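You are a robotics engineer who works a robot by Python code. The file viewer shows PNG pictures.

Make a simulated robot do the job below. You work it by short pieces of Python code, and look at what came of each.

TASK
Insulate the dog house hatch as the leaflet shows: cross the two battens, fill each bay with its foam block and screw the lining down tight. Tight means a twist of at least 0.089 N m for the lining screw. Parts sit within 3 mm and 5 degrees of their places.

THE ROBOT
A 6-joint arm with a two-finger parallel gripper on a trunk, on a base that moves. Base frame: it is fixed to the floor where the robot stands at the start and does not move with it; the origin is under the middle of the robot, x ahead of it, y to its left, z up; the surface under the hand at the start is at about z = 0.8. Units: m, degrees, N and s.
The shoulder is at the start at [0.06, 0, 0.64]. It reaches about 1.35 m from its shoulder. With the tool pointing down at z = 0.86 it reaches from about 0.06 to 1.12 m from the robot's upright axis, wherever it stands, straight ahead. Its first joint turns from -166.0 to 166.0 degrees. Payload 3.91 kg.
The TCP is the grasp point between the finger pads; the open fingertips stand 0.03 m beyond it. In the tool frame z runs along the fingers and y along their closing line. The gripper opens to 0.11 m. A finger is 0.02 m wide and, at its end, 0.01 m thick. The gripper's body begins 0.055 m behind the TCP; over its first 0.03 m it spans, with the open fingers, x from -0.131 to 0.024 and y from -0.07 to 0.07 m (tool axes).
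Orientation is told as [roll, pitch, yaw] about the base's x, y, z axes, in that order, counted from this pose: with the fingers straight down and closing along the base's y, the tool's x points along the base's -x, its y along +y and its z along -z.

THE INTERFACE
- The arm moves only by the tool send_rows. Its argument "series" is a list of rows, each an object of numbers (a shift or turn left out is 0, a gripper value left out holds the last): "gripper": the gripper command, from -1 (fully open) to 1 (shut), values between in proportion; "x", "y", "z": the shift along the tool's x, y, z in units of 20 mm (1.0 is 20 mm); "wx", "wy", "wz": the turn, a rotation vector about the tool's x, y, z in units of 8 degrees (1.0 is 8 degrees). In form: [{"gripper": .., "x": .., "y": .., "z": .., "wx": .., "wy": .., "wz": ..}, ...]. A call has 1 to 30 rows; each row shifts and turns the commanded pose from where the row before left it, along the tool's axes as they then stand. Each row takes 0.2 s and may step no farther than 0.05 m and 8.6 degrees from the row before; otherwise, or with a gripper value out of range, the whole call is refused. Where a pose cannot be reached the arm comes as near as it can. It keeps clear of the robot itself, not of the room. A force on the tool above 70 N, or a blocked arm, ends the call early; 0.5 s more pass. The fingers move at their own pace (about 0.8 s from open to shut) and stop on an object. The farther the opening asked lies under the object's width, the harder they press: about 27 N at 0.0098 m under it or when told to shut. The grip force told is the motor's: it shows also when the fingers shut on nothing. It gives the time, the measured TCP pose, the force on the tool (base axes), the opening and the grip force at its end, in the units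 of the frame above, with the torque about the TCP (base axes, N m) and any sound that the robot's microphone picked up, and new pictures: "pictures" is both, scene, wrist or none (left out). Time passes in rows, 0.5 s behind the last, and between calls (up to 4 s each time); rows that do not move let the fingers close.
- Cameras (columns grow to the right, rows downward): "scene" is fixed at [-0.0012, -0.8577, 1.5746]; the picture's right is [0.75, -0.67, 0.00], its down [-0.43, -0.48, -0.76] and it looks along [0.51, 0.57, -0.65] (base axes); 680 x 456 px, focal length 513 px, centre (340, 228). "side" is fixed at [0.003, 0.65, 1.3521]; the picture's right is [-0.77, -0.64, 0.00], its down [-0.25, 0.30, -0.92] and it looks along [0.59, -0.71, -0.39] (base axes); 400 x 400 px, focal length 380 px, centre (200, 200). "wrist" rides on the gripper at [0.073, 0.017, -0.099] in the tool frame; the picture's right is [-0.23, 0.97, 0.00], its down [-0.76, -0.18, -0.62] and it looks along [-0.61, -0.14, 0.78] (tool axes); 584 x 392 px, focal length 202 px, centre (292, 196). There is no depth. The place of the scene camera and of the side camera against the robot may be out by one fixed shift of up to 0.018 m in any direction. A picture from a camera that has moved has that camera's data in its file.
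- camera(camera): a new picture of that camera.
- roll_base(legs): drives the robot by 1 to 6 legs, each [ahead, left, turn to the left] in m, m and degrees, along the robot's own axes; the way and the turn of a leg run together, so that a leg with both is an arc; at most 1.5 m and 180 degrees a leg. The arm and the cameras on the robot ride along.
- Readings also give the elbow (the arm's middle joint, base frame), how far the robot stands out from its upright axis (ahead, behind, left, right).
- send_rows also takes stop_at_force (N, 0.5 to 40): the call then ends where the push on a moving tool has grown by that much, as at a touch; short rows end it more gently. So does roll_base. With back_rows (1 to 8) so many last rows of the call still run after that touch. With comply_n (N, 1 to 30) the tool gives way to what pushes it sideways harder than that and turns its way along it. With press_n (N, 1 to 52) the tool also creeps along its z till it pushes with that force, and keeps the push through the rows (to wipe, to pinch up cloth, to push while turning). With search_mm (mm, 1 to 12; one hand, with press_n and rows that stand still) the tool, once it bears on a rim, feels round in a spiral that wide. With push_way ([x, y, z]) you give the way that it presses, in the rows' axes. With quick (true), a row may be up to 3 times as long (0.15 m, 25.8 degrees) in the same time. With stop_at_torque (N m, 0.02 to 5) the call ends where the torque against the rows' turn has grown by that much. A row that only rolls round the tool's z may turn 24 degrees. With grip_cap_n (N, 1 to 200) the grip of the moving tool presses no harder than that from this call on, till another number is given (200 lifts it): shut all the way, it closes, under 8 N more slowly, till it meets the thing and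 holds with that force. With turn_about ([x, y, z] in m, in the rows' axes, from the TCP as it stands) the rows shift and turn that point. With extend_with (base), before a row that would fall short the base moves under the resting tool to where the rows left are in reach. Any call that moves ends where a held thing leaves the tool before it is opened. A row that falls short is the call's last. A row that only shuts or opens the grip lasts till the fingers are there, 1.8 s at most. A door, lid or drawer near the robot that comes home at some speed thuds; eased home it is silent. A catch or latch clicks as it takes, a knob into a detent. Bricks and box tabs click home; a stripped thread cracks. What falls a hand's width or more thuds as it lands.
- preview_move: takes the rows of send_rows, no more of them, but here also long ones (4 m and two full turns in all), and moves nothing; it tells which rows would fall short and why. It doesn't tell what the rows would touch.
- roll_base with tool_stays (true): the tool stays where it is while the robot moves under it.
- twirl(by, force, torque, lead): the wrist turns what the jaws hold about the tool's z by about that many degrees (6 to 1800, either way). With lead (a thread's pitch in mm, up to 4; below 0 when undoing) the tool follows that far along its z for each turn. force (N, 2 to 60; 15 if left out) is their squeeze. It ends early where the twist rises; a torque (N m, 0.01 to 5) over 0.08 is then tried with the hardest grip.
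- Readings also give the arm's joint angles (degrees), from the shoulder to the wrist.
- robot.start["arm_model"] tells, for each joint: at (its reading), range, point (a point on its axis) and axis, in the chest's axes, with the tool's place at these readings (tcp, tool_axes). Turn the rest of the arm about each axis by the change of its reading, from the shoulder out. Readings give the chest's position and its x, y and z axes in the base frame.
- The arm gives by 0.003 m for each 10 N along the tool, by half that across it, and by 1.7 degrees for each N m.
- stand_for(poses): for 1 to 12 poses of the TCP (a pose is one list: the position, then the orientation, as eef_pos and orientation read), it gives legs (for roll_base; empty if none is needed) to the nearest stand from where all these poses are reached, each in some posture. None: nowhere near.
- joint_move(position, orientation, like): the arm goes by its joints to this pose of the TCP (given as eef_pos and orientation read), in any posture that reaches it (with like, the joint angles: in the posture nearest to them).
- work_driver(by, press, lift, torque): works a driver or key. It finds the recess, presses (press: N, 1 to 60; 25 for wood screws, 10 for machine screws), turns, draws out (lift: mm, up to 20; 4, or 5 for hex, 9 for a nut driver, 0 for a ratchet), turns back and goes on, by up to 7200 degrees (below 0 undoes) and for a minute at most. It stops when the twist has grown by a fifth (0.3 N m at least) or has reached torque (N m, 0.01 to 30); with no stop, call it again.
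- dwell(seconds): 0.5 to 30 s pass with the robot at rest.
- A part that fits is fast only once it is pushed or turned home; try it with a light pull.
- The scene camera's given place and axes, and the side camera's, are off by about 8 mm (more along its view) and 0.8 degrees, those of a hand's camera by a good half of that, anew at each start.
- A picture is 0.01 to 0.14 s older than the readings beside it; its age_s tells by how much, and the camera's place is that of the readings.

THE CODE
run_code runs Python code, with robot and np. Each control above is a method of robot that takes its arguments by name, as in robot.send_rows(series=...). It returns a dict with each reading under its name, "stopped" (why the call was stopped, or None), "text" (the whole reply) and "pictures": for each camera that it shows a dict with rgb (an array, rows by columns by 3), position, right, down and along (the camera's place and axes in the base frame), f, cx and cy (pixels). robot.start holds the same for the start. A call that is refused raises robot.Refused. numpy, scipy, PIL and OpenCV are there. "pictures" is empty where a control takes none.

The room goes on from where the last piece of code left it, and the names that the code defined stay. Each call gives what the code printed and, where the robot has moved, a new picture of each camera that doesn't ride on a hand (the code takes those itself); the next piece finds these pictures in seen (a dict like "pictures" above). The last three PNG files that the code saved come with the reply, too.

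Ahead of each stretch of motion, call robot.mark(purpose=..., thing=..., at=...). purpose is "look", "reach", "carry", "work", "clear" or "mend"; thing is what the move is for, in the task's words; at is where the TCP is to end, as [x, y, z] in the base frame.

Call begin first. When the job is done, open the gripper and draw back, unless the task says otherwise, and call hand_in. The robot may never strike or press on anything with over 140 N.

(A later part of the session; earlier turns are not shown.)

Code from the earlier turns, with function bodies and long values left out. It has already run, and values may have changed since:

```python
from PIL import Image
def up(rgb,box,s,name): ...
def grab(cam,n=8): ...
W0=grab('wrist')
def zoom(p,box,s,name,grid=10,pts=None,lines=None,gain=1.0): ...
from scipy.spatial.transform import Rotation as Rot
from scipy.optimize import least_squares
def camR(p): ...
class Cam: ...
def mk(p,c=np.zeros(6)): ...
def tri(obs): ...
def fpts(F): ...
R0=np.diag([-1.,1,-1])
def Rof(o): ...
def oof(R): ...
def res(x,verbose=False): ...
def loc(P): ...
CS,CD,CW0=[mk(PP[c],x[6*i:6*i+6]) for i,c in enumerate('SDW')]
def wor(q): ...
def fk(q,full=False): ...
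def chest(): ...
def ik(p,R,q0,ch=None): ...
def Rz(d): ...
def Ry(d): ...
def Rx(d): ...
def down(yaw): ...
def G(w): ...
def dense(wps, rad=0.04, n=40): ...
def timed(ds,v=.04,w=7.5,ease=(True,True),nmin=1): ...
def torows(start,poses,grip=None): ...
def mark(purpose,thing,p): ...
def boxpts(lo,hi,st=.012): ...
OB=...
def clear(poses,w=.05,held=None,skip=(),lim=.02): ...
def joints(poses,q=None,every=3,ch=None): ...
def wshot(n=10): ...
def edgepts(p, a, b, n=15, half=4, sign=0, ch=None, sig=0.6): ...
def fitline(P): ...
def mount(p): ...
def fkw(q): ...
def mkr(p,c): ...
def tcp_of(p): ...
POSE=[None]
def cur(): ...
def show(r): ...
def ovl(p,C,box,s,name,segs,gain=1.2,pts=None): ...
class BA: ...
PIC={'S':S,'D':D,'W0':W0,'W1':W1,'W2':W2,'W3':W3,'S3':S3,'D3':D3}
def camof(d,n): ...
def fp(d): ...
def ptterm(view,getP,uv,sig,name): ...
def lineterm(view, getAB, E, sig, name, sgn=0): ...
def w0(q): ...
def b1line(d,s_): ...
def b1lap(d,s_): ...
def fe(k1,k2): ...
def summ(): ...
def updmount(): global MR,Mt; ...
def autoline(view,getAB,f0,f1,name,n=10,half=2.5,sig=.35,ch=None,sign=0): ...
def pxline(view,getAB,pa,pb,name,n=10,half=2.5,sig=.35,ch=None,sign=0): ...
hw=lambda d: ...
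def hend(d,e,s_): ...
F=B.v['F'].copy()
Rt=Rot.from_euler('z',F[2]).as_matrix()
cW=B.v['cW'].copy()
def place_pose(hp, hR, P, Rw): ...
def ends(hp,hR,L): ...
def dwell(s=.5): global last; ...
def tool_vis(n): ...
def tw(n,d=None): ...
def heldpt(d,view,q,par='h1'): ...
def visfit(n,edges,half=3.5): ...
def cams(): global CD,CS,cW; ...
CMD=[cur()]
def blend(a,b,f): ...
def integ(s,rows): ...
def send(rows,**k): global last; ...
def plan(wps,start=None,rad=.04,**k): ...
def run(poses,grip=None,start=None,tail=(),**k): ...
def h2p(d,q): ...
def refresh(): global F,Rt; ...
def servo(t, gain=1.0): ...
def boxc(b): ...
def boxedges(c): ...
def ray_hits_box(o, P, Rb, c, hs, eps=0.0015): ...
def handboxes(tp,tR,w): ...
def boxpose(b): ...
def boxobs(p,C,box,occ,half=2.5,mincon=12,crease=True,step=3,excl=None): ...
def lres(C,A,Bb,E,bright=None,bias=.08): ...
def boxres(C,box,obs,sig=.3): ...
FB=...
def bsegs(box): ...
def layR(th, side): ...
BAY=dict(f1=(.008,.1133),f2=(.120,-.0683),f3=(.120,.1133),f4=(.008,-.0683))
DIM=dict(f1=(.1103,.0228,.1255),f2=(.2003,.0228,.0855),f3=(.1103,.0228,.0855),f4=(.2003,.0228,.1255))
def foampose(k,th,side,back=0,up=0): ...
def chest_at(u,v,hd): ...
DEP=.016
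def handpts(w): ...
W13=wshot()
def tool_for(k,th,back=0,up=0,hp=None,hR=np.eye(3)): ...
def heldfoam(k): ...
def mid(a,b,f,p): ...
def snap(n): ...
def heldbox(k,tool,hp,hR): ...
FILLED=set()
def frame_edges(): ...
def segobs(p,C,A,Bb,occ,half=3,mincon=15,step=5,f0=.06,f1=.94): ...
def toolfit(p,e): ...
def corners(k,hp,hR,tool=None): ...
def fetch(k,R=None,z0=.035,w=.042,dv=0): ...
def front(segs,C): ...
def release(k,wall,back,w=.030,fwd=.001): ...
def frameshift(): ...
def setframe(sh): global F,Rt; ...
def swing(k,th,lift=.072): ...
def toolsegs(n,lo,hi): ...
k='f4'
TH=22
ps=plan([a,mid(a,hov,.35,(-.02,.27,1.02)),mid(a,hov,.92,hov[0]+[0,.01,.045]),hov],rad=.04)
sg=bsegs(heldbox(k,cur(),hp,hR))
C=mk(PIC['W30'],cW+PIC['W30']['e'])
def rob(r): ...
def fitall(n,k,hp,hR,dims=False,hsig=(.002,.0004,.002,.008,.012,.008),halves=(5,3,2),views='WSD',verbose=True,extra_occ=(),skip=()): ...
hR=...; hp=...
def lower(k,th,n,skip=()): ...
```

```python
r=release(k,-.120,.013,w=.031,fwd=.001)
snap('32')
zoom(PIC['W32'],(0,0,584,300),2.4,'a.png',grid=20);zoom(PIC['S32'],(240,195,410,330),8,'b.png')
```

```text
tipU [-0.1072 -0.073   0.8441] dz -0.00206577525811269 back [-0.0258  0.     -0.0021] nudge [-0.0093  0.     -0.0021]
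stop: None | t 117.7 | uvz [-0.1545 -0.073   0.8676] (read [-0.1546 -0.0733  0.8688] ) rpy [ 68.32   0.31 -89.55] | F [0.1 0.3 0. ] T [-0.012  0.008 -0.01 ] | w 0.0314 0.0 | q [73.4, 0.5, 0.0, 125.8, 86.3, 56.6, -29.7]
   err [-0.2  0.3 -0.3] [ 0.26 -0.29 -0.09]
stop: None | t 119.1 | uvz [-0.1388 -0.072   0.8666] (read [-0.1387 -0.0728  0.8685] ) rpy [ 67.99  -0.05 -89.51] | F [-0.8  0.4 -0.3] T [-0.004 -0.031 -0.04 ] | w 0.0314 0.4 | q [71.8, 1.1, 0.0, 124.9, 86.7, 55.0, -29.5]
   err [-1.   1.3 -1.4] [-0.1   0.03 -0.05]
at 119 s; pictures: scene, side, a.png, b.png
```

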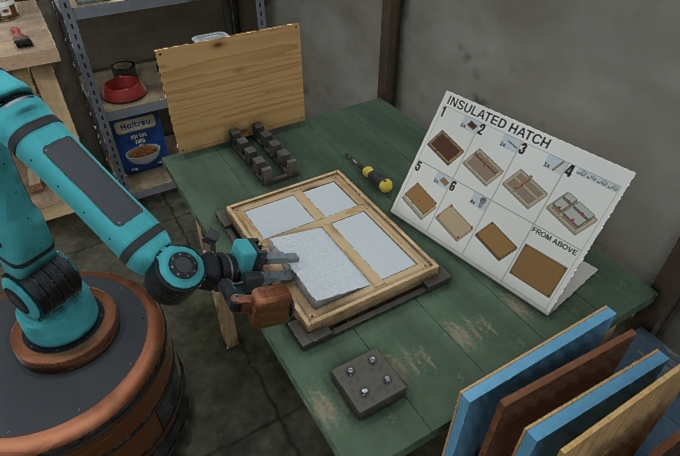

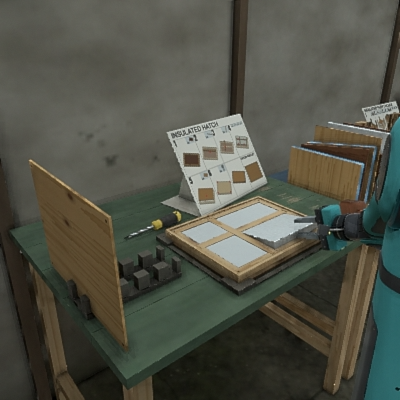

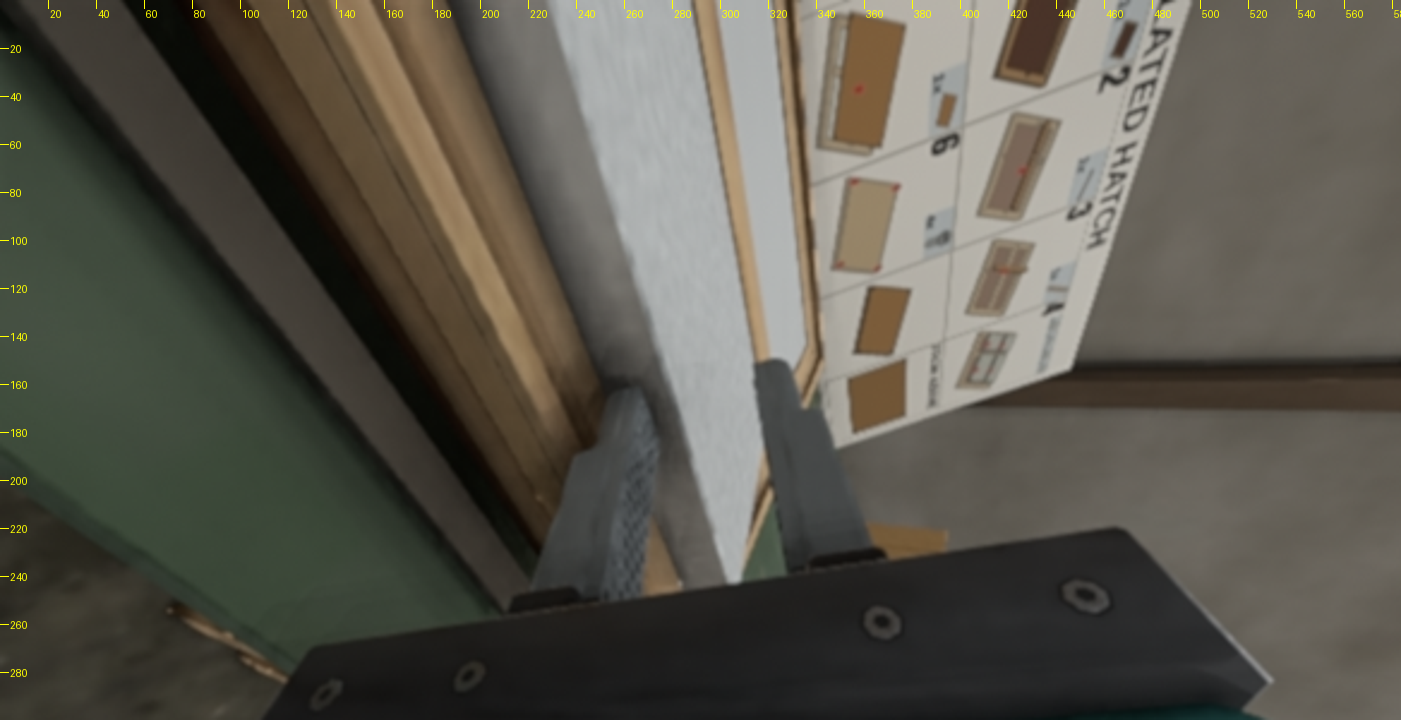

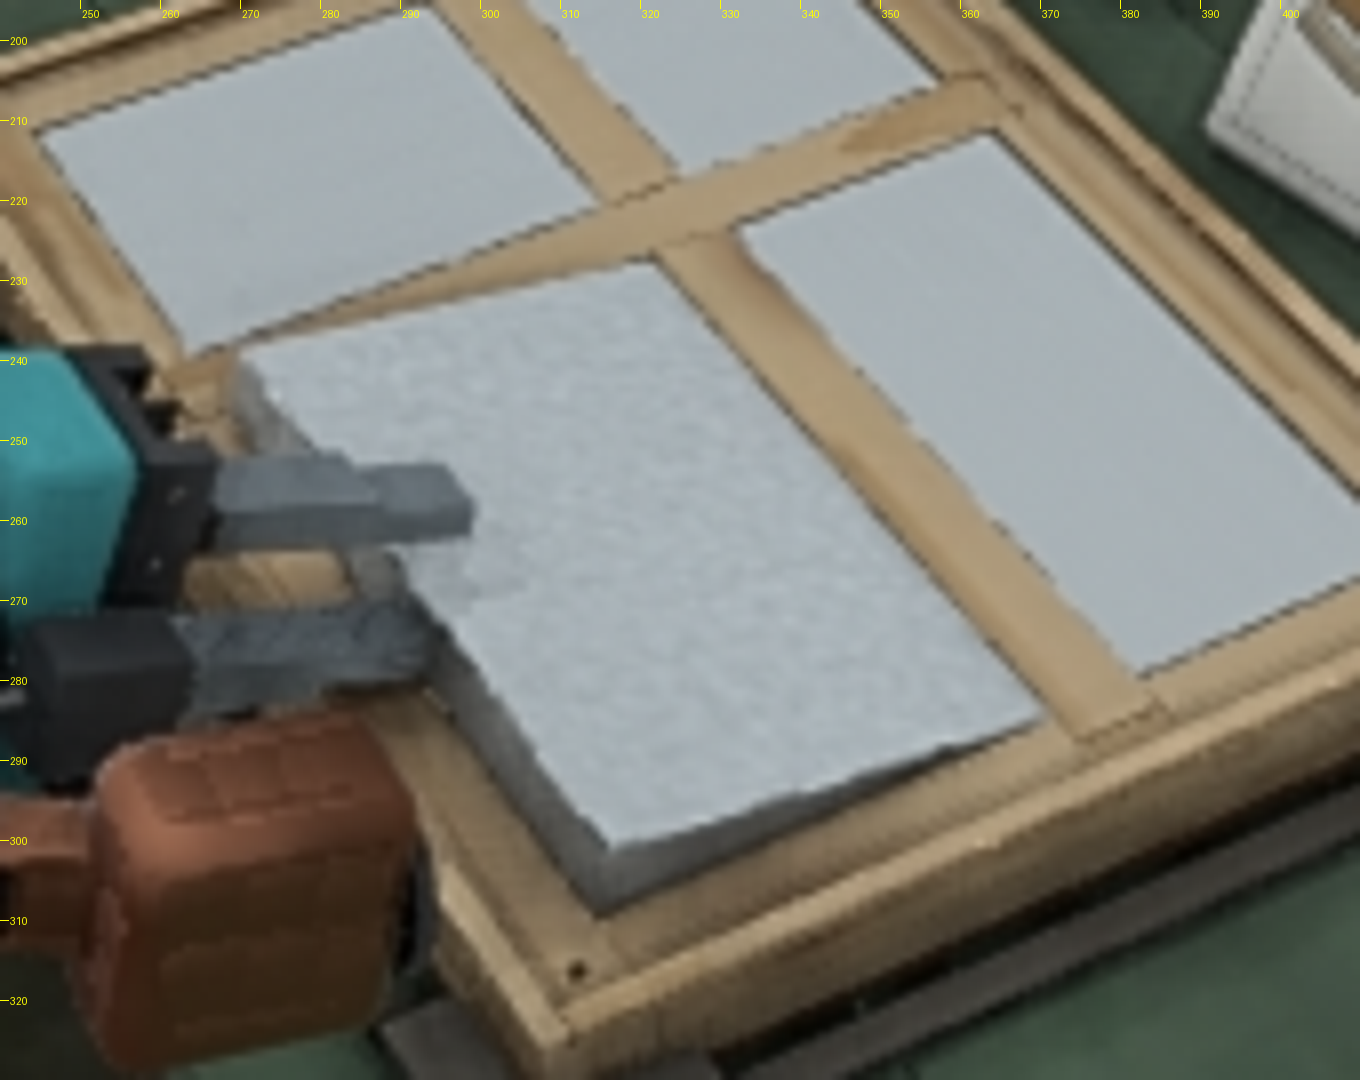

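```python
p,R=CMD[0]
ps=[(p+[a,0,-b],R) for a,b in((.0008,0),(.0016,.0005),(.0024,.0012),(.003,.002),(.0033,.0026))]
r=run(ps,stop_at_force=15)
snap('33')
zoom(PIC['W33'],(100,0,400,300),3,'a.png',grid=20);zoom(PIC['S33'],(240,195,410,330),8,'b.png')
```

```text
stop: None | t 120.3 | uvz [-0.1377 -0.0738  0.8669] (read [-0.1376 -0.0726  0.8668] ) rpy [ 67.82  -0.04 -89.45] | F [-8.8  1.9  0.3] T [0.05  0.223 0.02 ] | w 0.0315 0.7 | q [71.6, 1.2, 0.0, 124.9, 86.6, 54.8, -29.4]
   err [-2.9 -0.9  2. ] [-0.06  0.19  0.02]
at 120 s; pictures: scene, side, a.png, b.png
```

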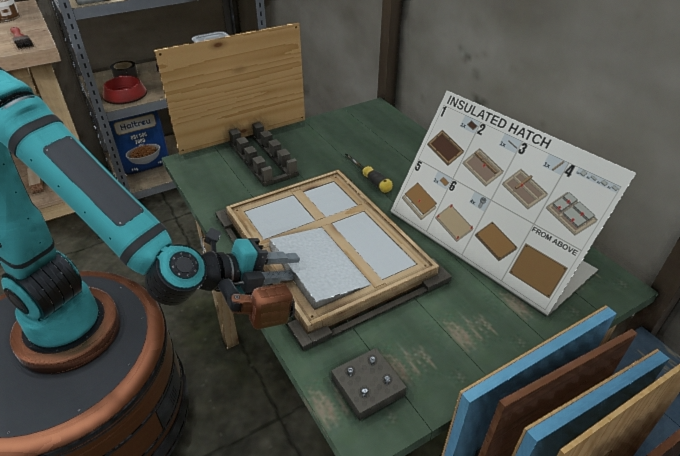

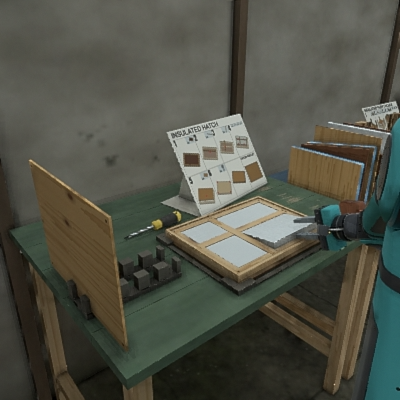

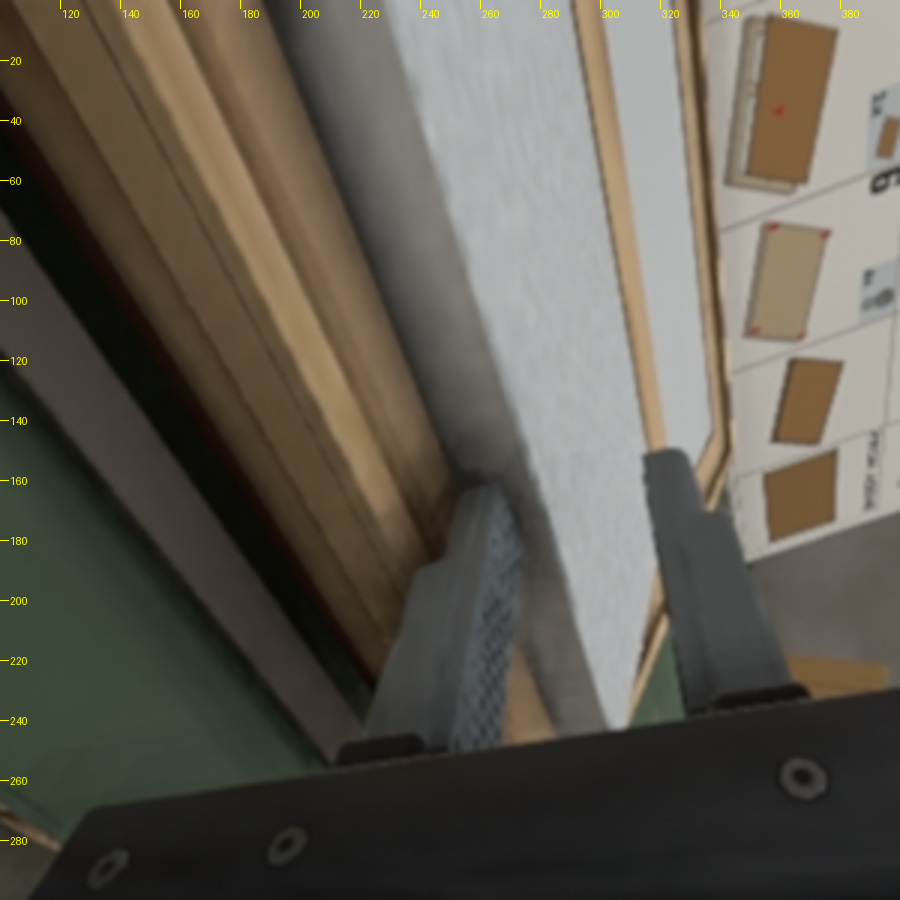

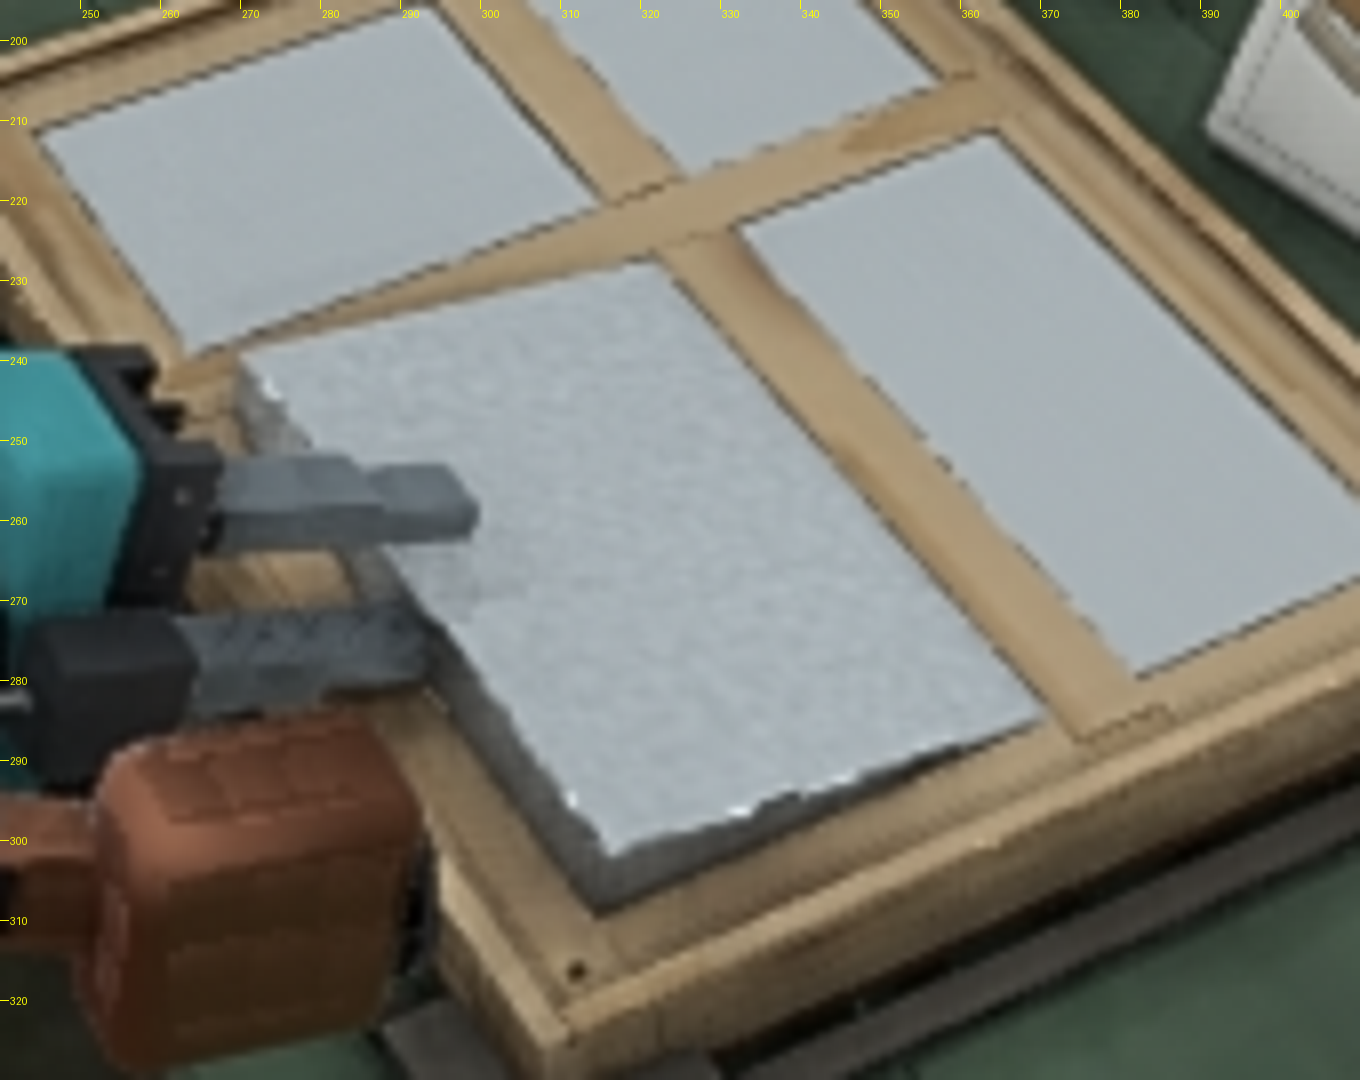

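```python
p,R=CMD[0]
ps=plan([(p+[-.0065,0,.001],R),(p+[-.004,0,.027],R)],v=.011,rad=.004)
mark('clear','foam block',ps[-1][0])
r=run(ps)
snap('34')
zoom(PIC['W34'],(100,0,400,300),3,'a.png',grid=20);zoom(PIC['S34'],(210,160,450,345),5.5,'b.png')
```

```text
stop: None | t 121.8 | uvz [-0.139  -0.0737  0.8927] (read [-0.1373 -0.0726  0.8934] ) rpy [ 67.83  -0.13 -89.56] | F [0.9 0.3 0.9] T [0.008 0.012 0.   ] | w 0.0309 0.1 | q [71.8, -0.2, 0.0, 123.4, 84.7, 55.2, -26.0]
   err [-0.2 -0.7  0.7] [-0.15  0.18 -0.09]
at 122 s; pictures: scene, side, a.png, b.png
```

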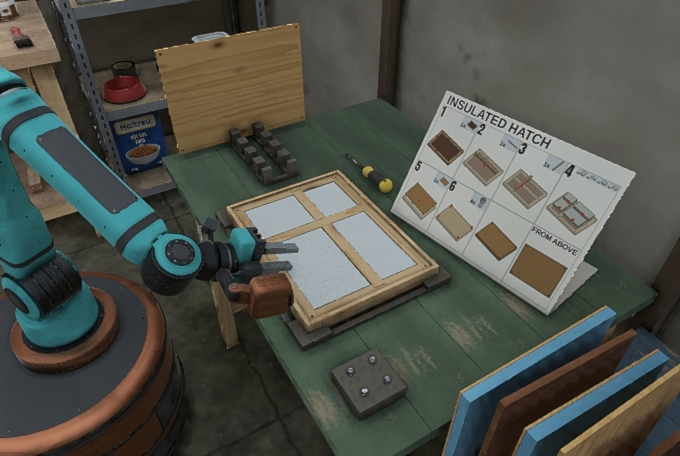

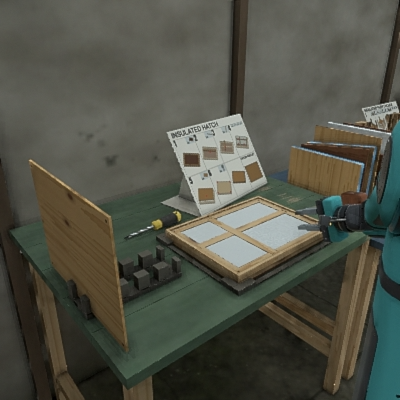

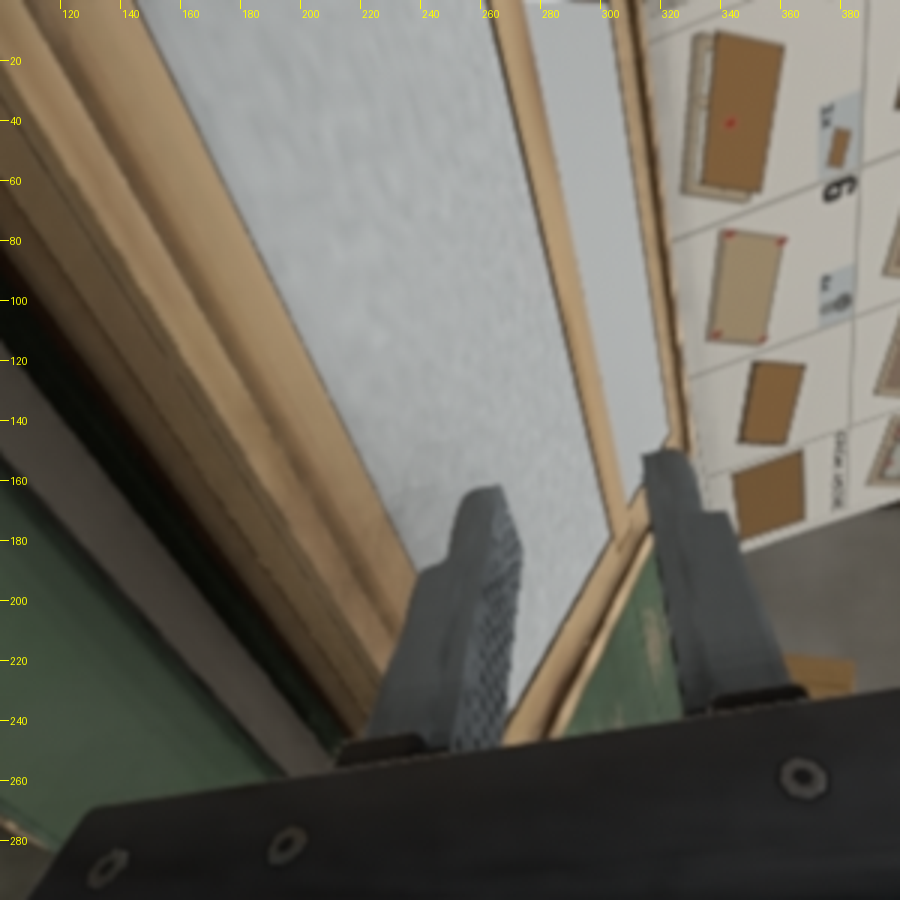

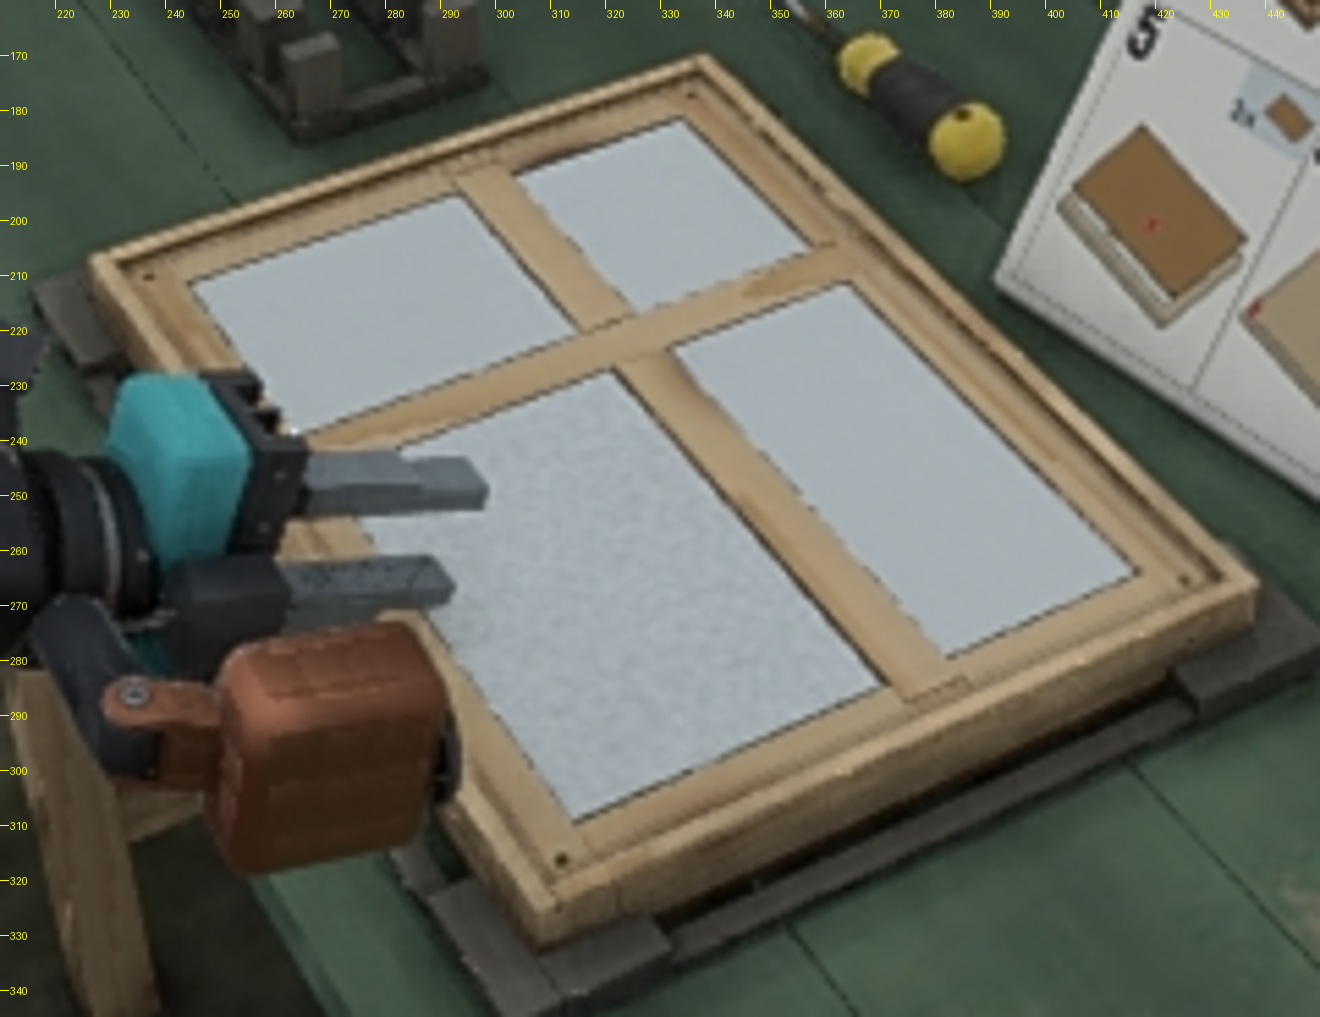

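```python
FILLED.add('f4');OB['in4']=((-.12,-.17,.8),(.008,.033,.8285))
Sx=grab('scene',10);Dx=grab('side',10)
def tile(items,name,s=14,gain=1.3,cols=4):
    ims=[Image.fromarray(np.clip(p['rgb']*float(gain),0,255).astype(np.uint8)).crop((int(c[0])-r,int(c[1])-r,int(c[0])+r,int(c[1])+r)).resize((330,330),Image.BICUBIC) for p,c,r in items]
    W_=Image.new('RGB',(330*min(cols,len(ims)),330*((len(ims)+cols-1)//cols)))
    for i,m in enumerate(ims): W_.paste(m,(330*(i%cols),330*(i//cols)))
    W_.save(name)
tile([(Sx,(160,54),10),(Sx,(183,150),10),(Sx,(302,117),10),(Sx,(297,29),10),(Dx,(106,221),10),(Dx,(123,345),10),(Dx,(32,166),10),(Dx,(53,263),10),(W13,(457,208),14),(W0,(446,174),14),(PIC['W15'],(180,85),20),(Sx,(311,316),10)],'a.png')
zoom(PIC['W22'],(300,0,500,230),6,'b.png',grid=0)
zoom(Sx,(140,10,320,170),7,'c.png')
```

```text
at 122 s; pictures: a.png, b.png, c.png
```

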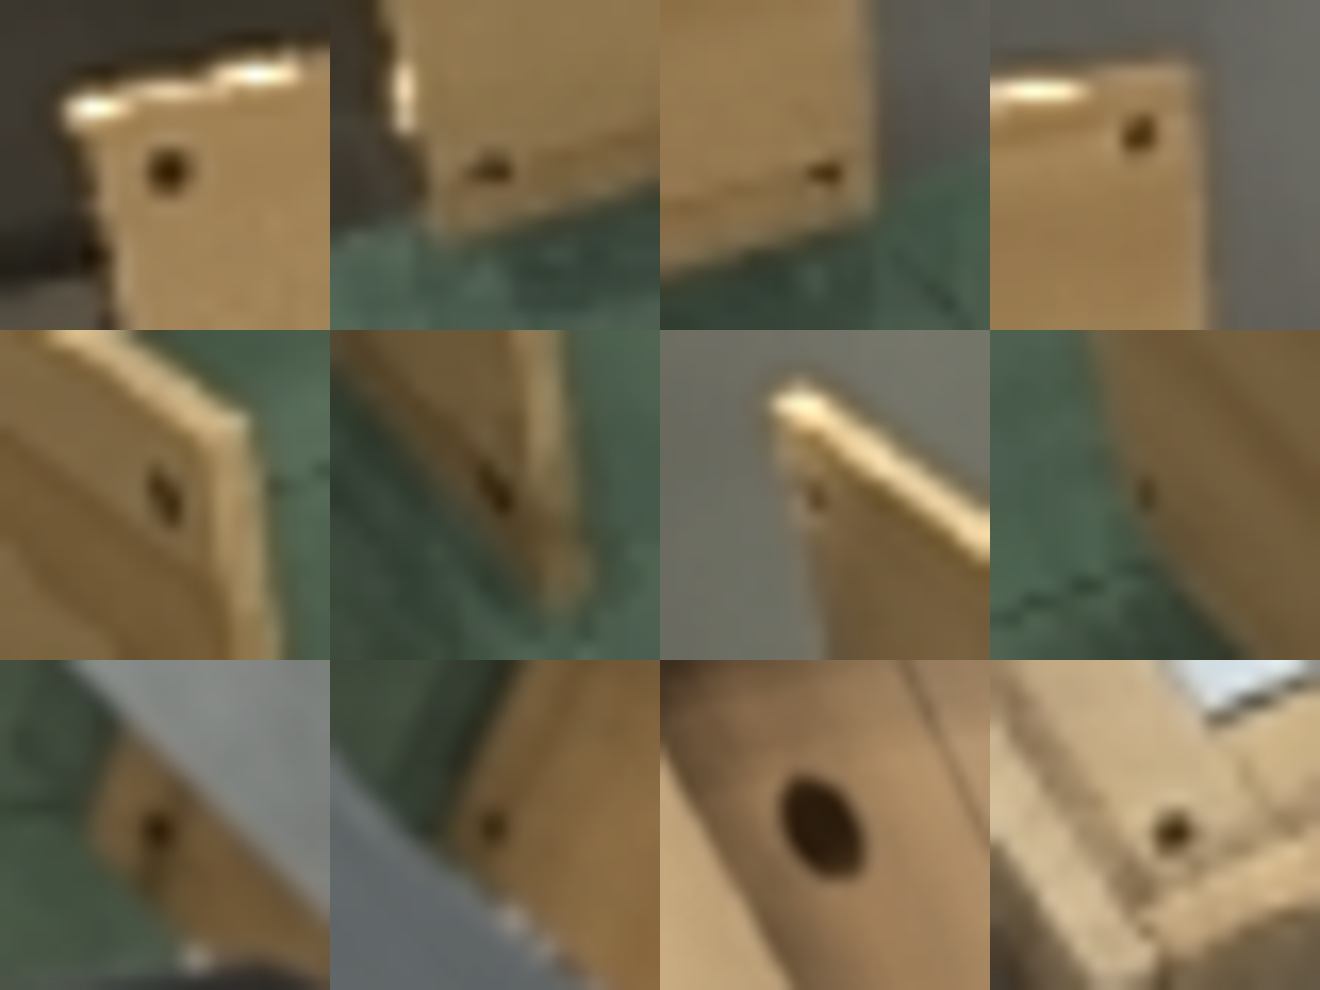

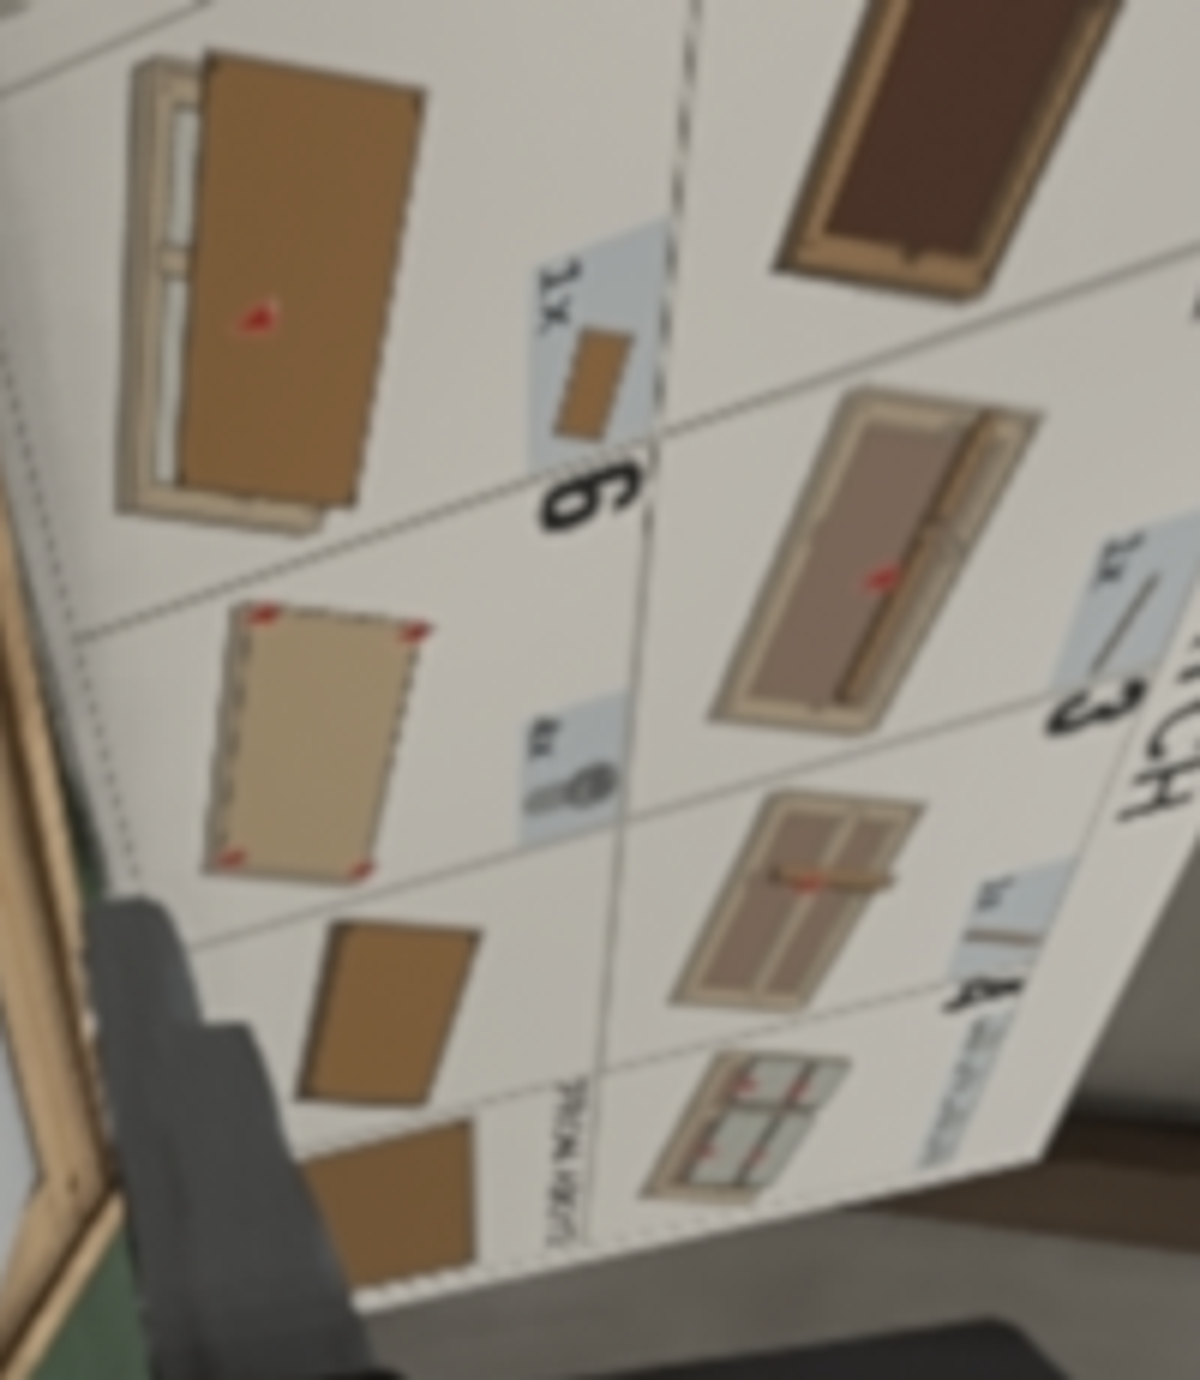

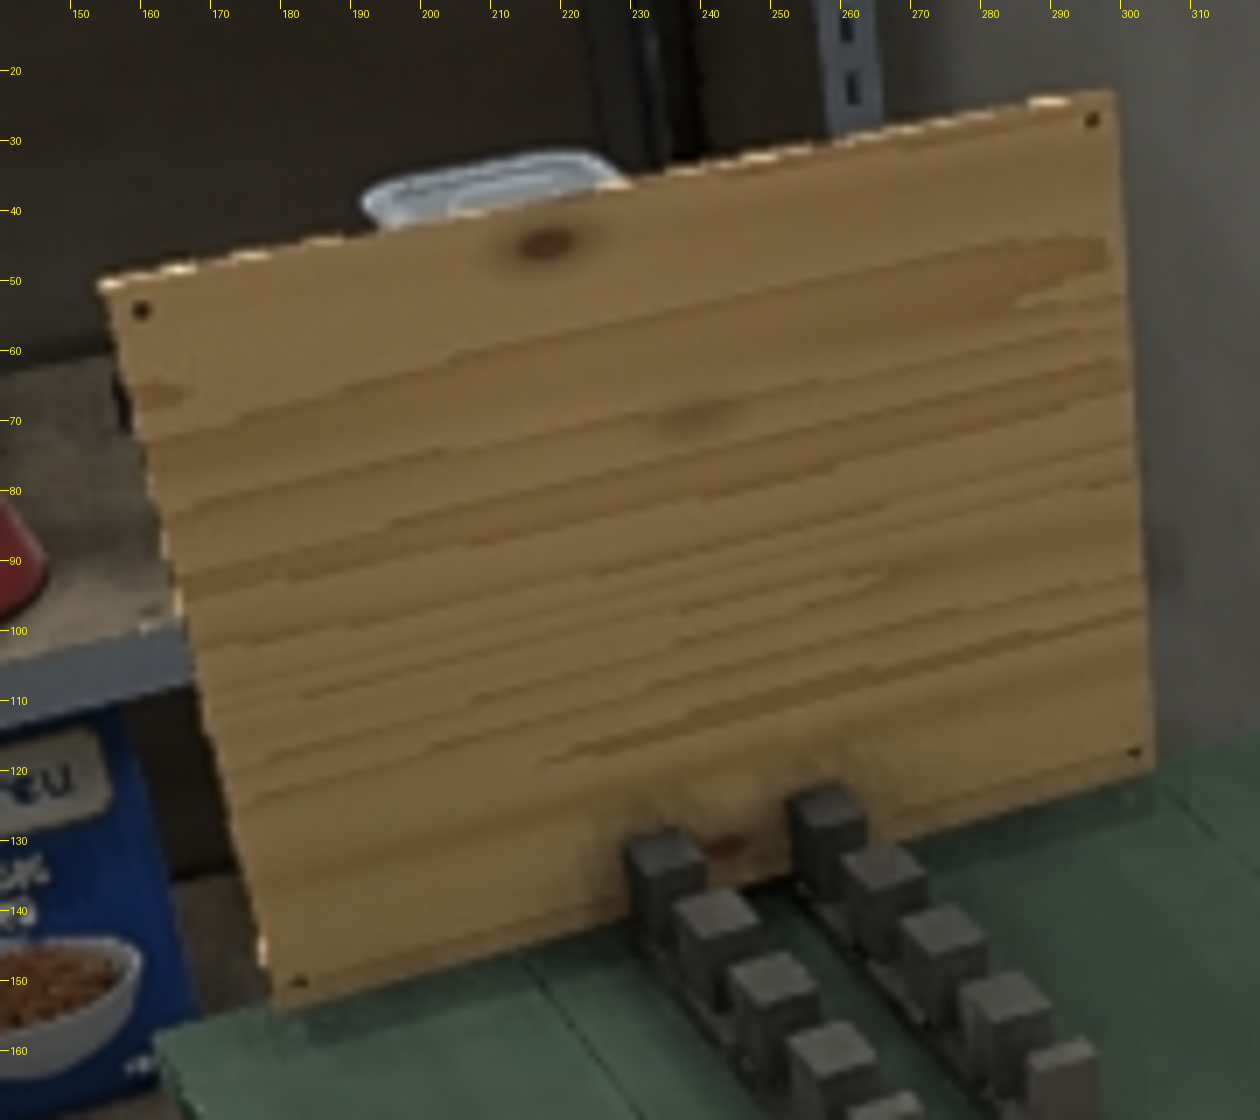

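```python
PIC['Sx']=Sx;PIC['Dx']=Dx
b0=np.array(FB['lin']);sg=np.array([.005,.003,.003,.003,.0005,.003,.02,.02]);b=b0.copy()
hl={'S':[((160.2,54.2),-1,1),((182.7,150.2),-1,-1),((302.0,117.4),1,-1),((296.0,27.1),1,1)],'D':[((106.0,220.9),-1,1),((123.3,344.8),-1,-1),((31.5,166.1),1,1),((52.5,263.0),1,-1)]}
rk=(Rt,wor((.0245,.4,.82)),np.array([.045,.135,.03]))
for half in(2,1.5):
    OBS={v:boxobs(p,C,boxpose(b),[rk],half,mincon=10) for v,p,C in(('S',Sx,CS),('D',Dx,CD))}
    def f(x):
        bx=boxpose(x[:8]);r=[rob(boxres(C,bx,OBS[v])) for v,C in(('S',CS),('D',CD))]
        for v,C,sd in(('S',CS,-1),('D',CD,1)):
            for uv,i,j in hl[v]: r.append((C.proj(bx[1]+bx[0]@[i*x[8],sd*x[4]/2,j*x[9]])-uv)/.25)
        return np.concatenate(r+[(x[:8]-b0)/sg])
    s=least_squares(f,np.r_[b,.181,.131],x_scale=.001);b=s.x[:8]
print(s.x,np.sqrt(np.diag(np.linalg.inv(s.jac.T@s.jac))));FB['lin']=list(b)
k='lin';DIM[k]=(.382,.005,.282);BAY[k]=(.142,0.)
DEP=.032
Rb,cb,hs=boxpose(b);Rl=Rt.T@Rb;top=loc(cb)+Rl[:,2]*hs[2];Rg=Rl@R0
g=(top-Rg[:,2]*(.03-DEP),Rg);print(g[0],oof(Rg))
s=CMD[0];pre=(g[0]-Rg[:,2]*.055,Rg)
psR=plan([mid(s,g,.1,s[0]+[.0,.02,.06]),mid(s,g,.8,(.0,.38,1.17)),(g[0]+[0,-.012,.09],Rg),pre],rad=.05)
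clear(psR+plan([g],start=pre),.04);joints(psR,every=0)
def linpose(th,back=0,up=0):
    L,t,H=DIM['lin'];R=layR(th,1);n=R[:,1];z=R[:,2]
    return np.array([BAY['lin'][0]-back-(z*H/2+n*t/2)[0],0,F[3]+up-(z*H/2-n*t/2)[2]]),R
hp=np.array([0,0,DIM[k][2]/2-DEP+.03]);hR=np.eye(3)
def lintool(th,back=0,up=0): return place_pose(hp,hR,*linpose(th,back,up))
def linswing(st):
    p,R=st;hov=lintool(9,.003,.022);a=(p-R[:,2]*.07,R)
    return plan([a,mid(a,hov,.3,(-.02,.37,1.15)),mid(a,hov,.93,hov[0]+[0,.01,.055]),hov],start=st,rad=.028,w=6.5)
ps=linswing(g);clear(ps,.005,boxpts((-.191,-.0025,.03-DEP),(.191,.0025,.312-DEP),.02),skip=('lin','lin2','lin3'),lim=.03)
q=joints(psR+[g],every=0);joints(ps,q,every=4);clear([lintool(6.7)],.012,skip=('lin',))
```

```text
[ 0.0238  0.5089  0.8109  0.3825  0.0047  0.2835  0.0016 -0.0297  0.1809  0.1309] [0.0002 0.0002 0.0003 0.0005 0.0003 0.0005 0.0008 0.001  0.0003 0.0002]
[0.0238 0.5173 1.0923] [-1.7008  0.      0.0936]
23 rows; near: {('tip', 'lin3'): (0.0143, 21), ('fing', 'lin3'): (0.0143, 22)}
max step 7.4
22 rows; near: {('held', 'table'): (0.0215, 11), ('held', 'rack'): (0.0105, 11), ('held', 'post4'): (0.0018, 0), ('held', 'post3'): (-0.0138, 12), ('held', 'post2'): (-0.013, 13), ('held', 'post1'): (0.0004, 15), ('held', 'post0'): (0.0137, 16), ('held', 'leaf'): (0.0448, 14), ('held', 'wF'): (0.022, 21), ('held', 'wL'): (0.017, 21), ('held', 'wR'): (0.017, 21), ('held', 'rF'): (0.0174, 21), ('held', 'bs'): (0.0249, 21), ('held', 'in2'): (0.0252, 21), ('held', 'in3'): (0.0252, 21)}
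max step 7.4
0 [-2.  3.  0. 83. -2. 94. 12.] 0.0
4 [ 6. -3.  0. 85.  6. 88. 15.] 0.0
8 [ 23. -11.   0.  98.  21.  71.  11.] 0.0
12 [ 42. -15.   0. 113.  46.  58.  -4.] 0.0
16 [ 60. -13.   0. 123.  74.  56. -22.] 0.0
20 [ 68.  -5.   0. 132. 101.  59. -38.] 0.0
21 [ 68.  -4.   0. 133. 104.  60. -40.] 0.0
max step 7.4
1 rows; near: {('tip', 'wN'): (0.0165, 0), ('tip', 'rN'): (0.0143, 0), ('tip', 'in4'): (0.0155, 0), ('fing', 'wN'): (0.013, 0), ('fing', 'rN'): (0.0086, 0), ('body', 'table'): (0.0147, 0)}
at 122 s; pictures: none, as the robot has not moved
```

```python
DIM[k]=(.3822,.005,.2828);HL=boxpts((-.191,-.0025,.03-DEP),(.191,.0025,.313-DEP),.02)
def linswing(st):
    p,R=st;hov=lintool(9,.003,.022);a=(p-R[:,2]*.07,R);e=np.array([0,0,.313-DEP])
    def by_edge(f,P): Q=blend(a,hov,f)[1];return np.array(P)-Q@e,Q
    return plan([a,by_edge(.3,(.07,.36,.915)),by_edge(.65,(.115,.17,.925)),by_edge(.95,(.135,.015,.895)),hov],start=st,rad=.028,w=6.5)
ps=linswing(g);clear(ps,.005,HL,skip=('lin','lin2','lin3'),lim=.03);joints(ps,q,every=0)
mark('reach','lining',g[0])
r=run(psR,grip=lambda i,n:G(.036) if i>1 else None,grip_cap_n=200)
snap('35');C=mk(PIC['W35'],cW);sh,new=frameshift()
Rb,cb,hs=boxpose(FB['lin'])
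ovl(PIC['W35'],C,(0,0,584,300),2.4,'a.png',[(cb+Rb@[-.05,s_*.0025,hs[2]],cb+Rb@[.19,s_*.0025,hs[2]]) for s_ in(-1,1)],1.2)
```

```text
23 rows; near: {('held', 'table'): (0.0247, 0), ('held', 'rack'): (0.0137, 0), ('held', 'post4'): (0.0017, 0), ('held', 'post2'): (0.0092, 12), ('held', 'post1'): (0.02, 14), ('held', 'post3'): (0.0296, 11), ('held', 'post0'): (0.0255, 16), ('held', 'wF'): (0.0219, 22), ('held', 'wL'): (0.0169, 22), ('held', 'wR'): (0.0169, 22), ('held', 'rF'): (0.0172, 22), ('held', 'bs'): (0.0249, 22), ('held', 'in2'): (0.0251, 22), ('held', 'in3'): (0.0251, 22)}
max step 7.9
stop: None | t 127.0 | uvz [0.0227 0.5182 1.1482] (read [0.0227 0.5178 1.1487] ) rpy [-1.47  0.07  0.  ] | F [-0.3 -0.2 -0.6] T [0.034 0.037 0.03 ] | w 0.036 0.1 | q [-2.1, 3.5, 0.0, 77.8, -1.5, 99.0, 12.3]
   err [-1.1 -0.7  1. ] [ 0.24  0.07 -0.09]
['So0', 'So1', 'So2', 'So3', 'Do0', 'Do1', 'Do2', 'Do3'] shift mm [ 1.07 -0.1 ] deg -0.034 0.37
at 127 s; pictures: scene, side, a.png
```

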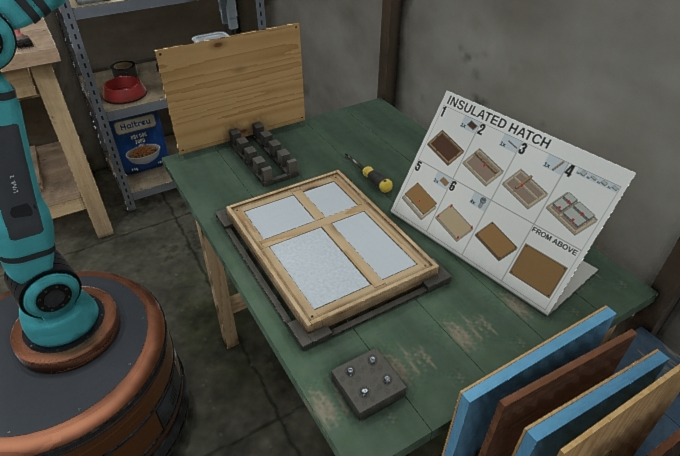

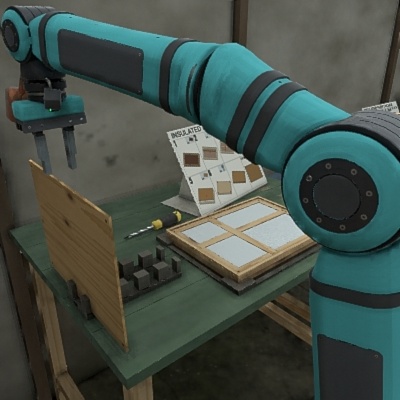

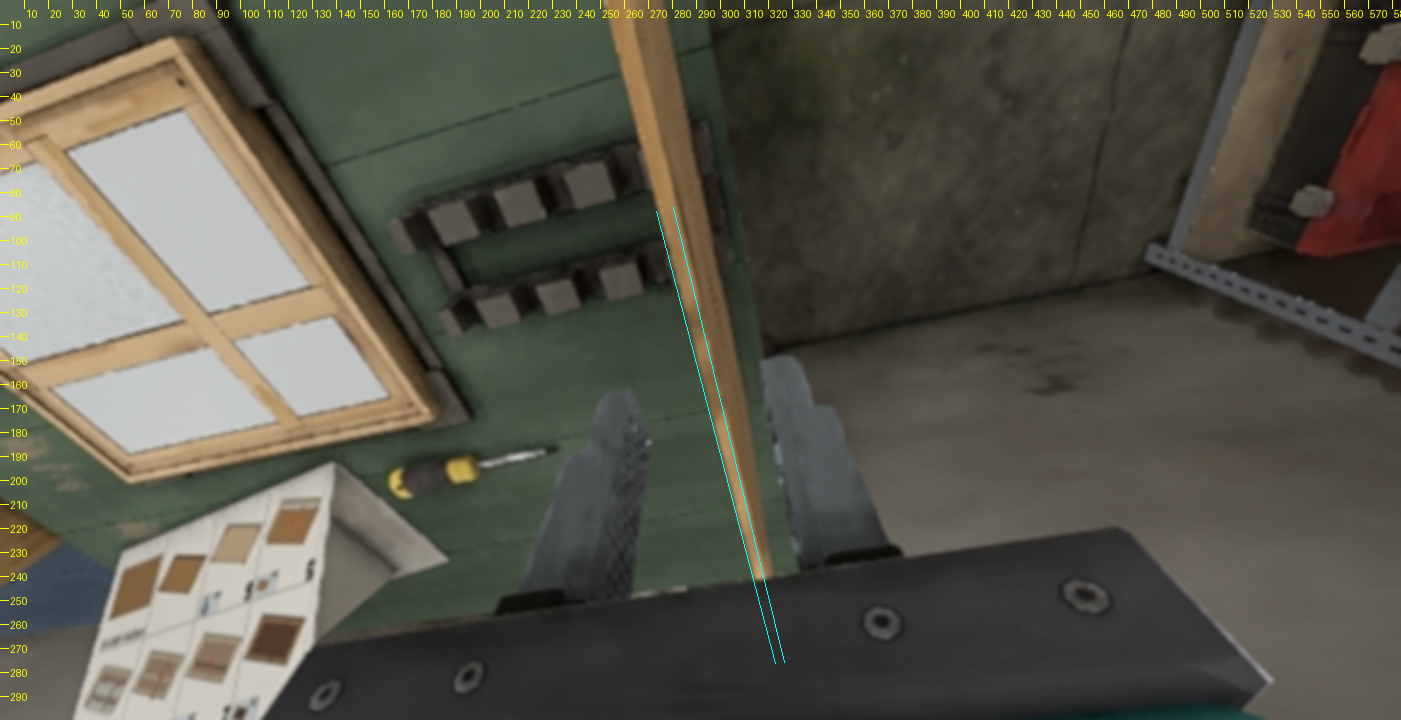

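```python
g=(g[0]+[0,-.001,0],Rx(.3)@g[1])
r=run(plan([servo(g,.5)],v=.022),tail=[dict(gripper=1.0)])
W=wshot();zoom(W,(120,0,480,270),3,'a.png',grid=20)
def linswing(st):
    p,R=st;hov=lintool(9,.003,.024);a=(p-R[:,2]*.075,R);e=np.array([0,0,.313-DEP])
    def by_edge(f,P): Q=blend(a,hov,f)[1];return np.array(P)-Q@e,Q
    return plan([a,by_edge(.3,(.07,.35,.925)),by_edge(.65,(.115,.16,.94)),by_edge(.95,(.135,.015,.9)),hov],start=st,rad=.028,w=6)
ps=linswing(CMD[0]);clear(ps,.005,HL,skip=('lin','lin2','lin3'),lim=.03);joints(ps,every=0)
```

```text
stop: None | t 129.2 | uvz [0.024  0.5148 1.0942] (read [0.0241 0.5153 1.094 ] ) rpy [-1.1  -0.01  0.09] | F [0.1 0.1 0.7] T [-0.048  0.042  0.03 ] | w 0.0049 26.9 | q [-1.7, 2.5, 0.0, 84.8, -1.1, 92.8, 12.1]
   err [-0.2 -1.7  2.2] [ 0.38  0.02 -0.03]
24 rows; near: {('held', 'table'): (0.0252, 0), ('held', 'rack'): (0.0143, 0), ('held', 'post4'): (0.002, 0), ('held', 'post2'): (0.022, 12), ('held', 'post1'): (0.0298, 13), ('held', 'wL'): (0.0189, 23), ('held', 'rF'): (0.0192, 23), ('held', 'wF'): (0.0239, 23), ('held', 'wR'): (0.0189, 23), ('held', 'bs'): (0.0269, 23), ('held', 'in2'): (0.0271, 23), ('held', 'in3'): (0.0271, 23)}
max step 7.6
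at 129 s; pictures: scene, side, a.png
```

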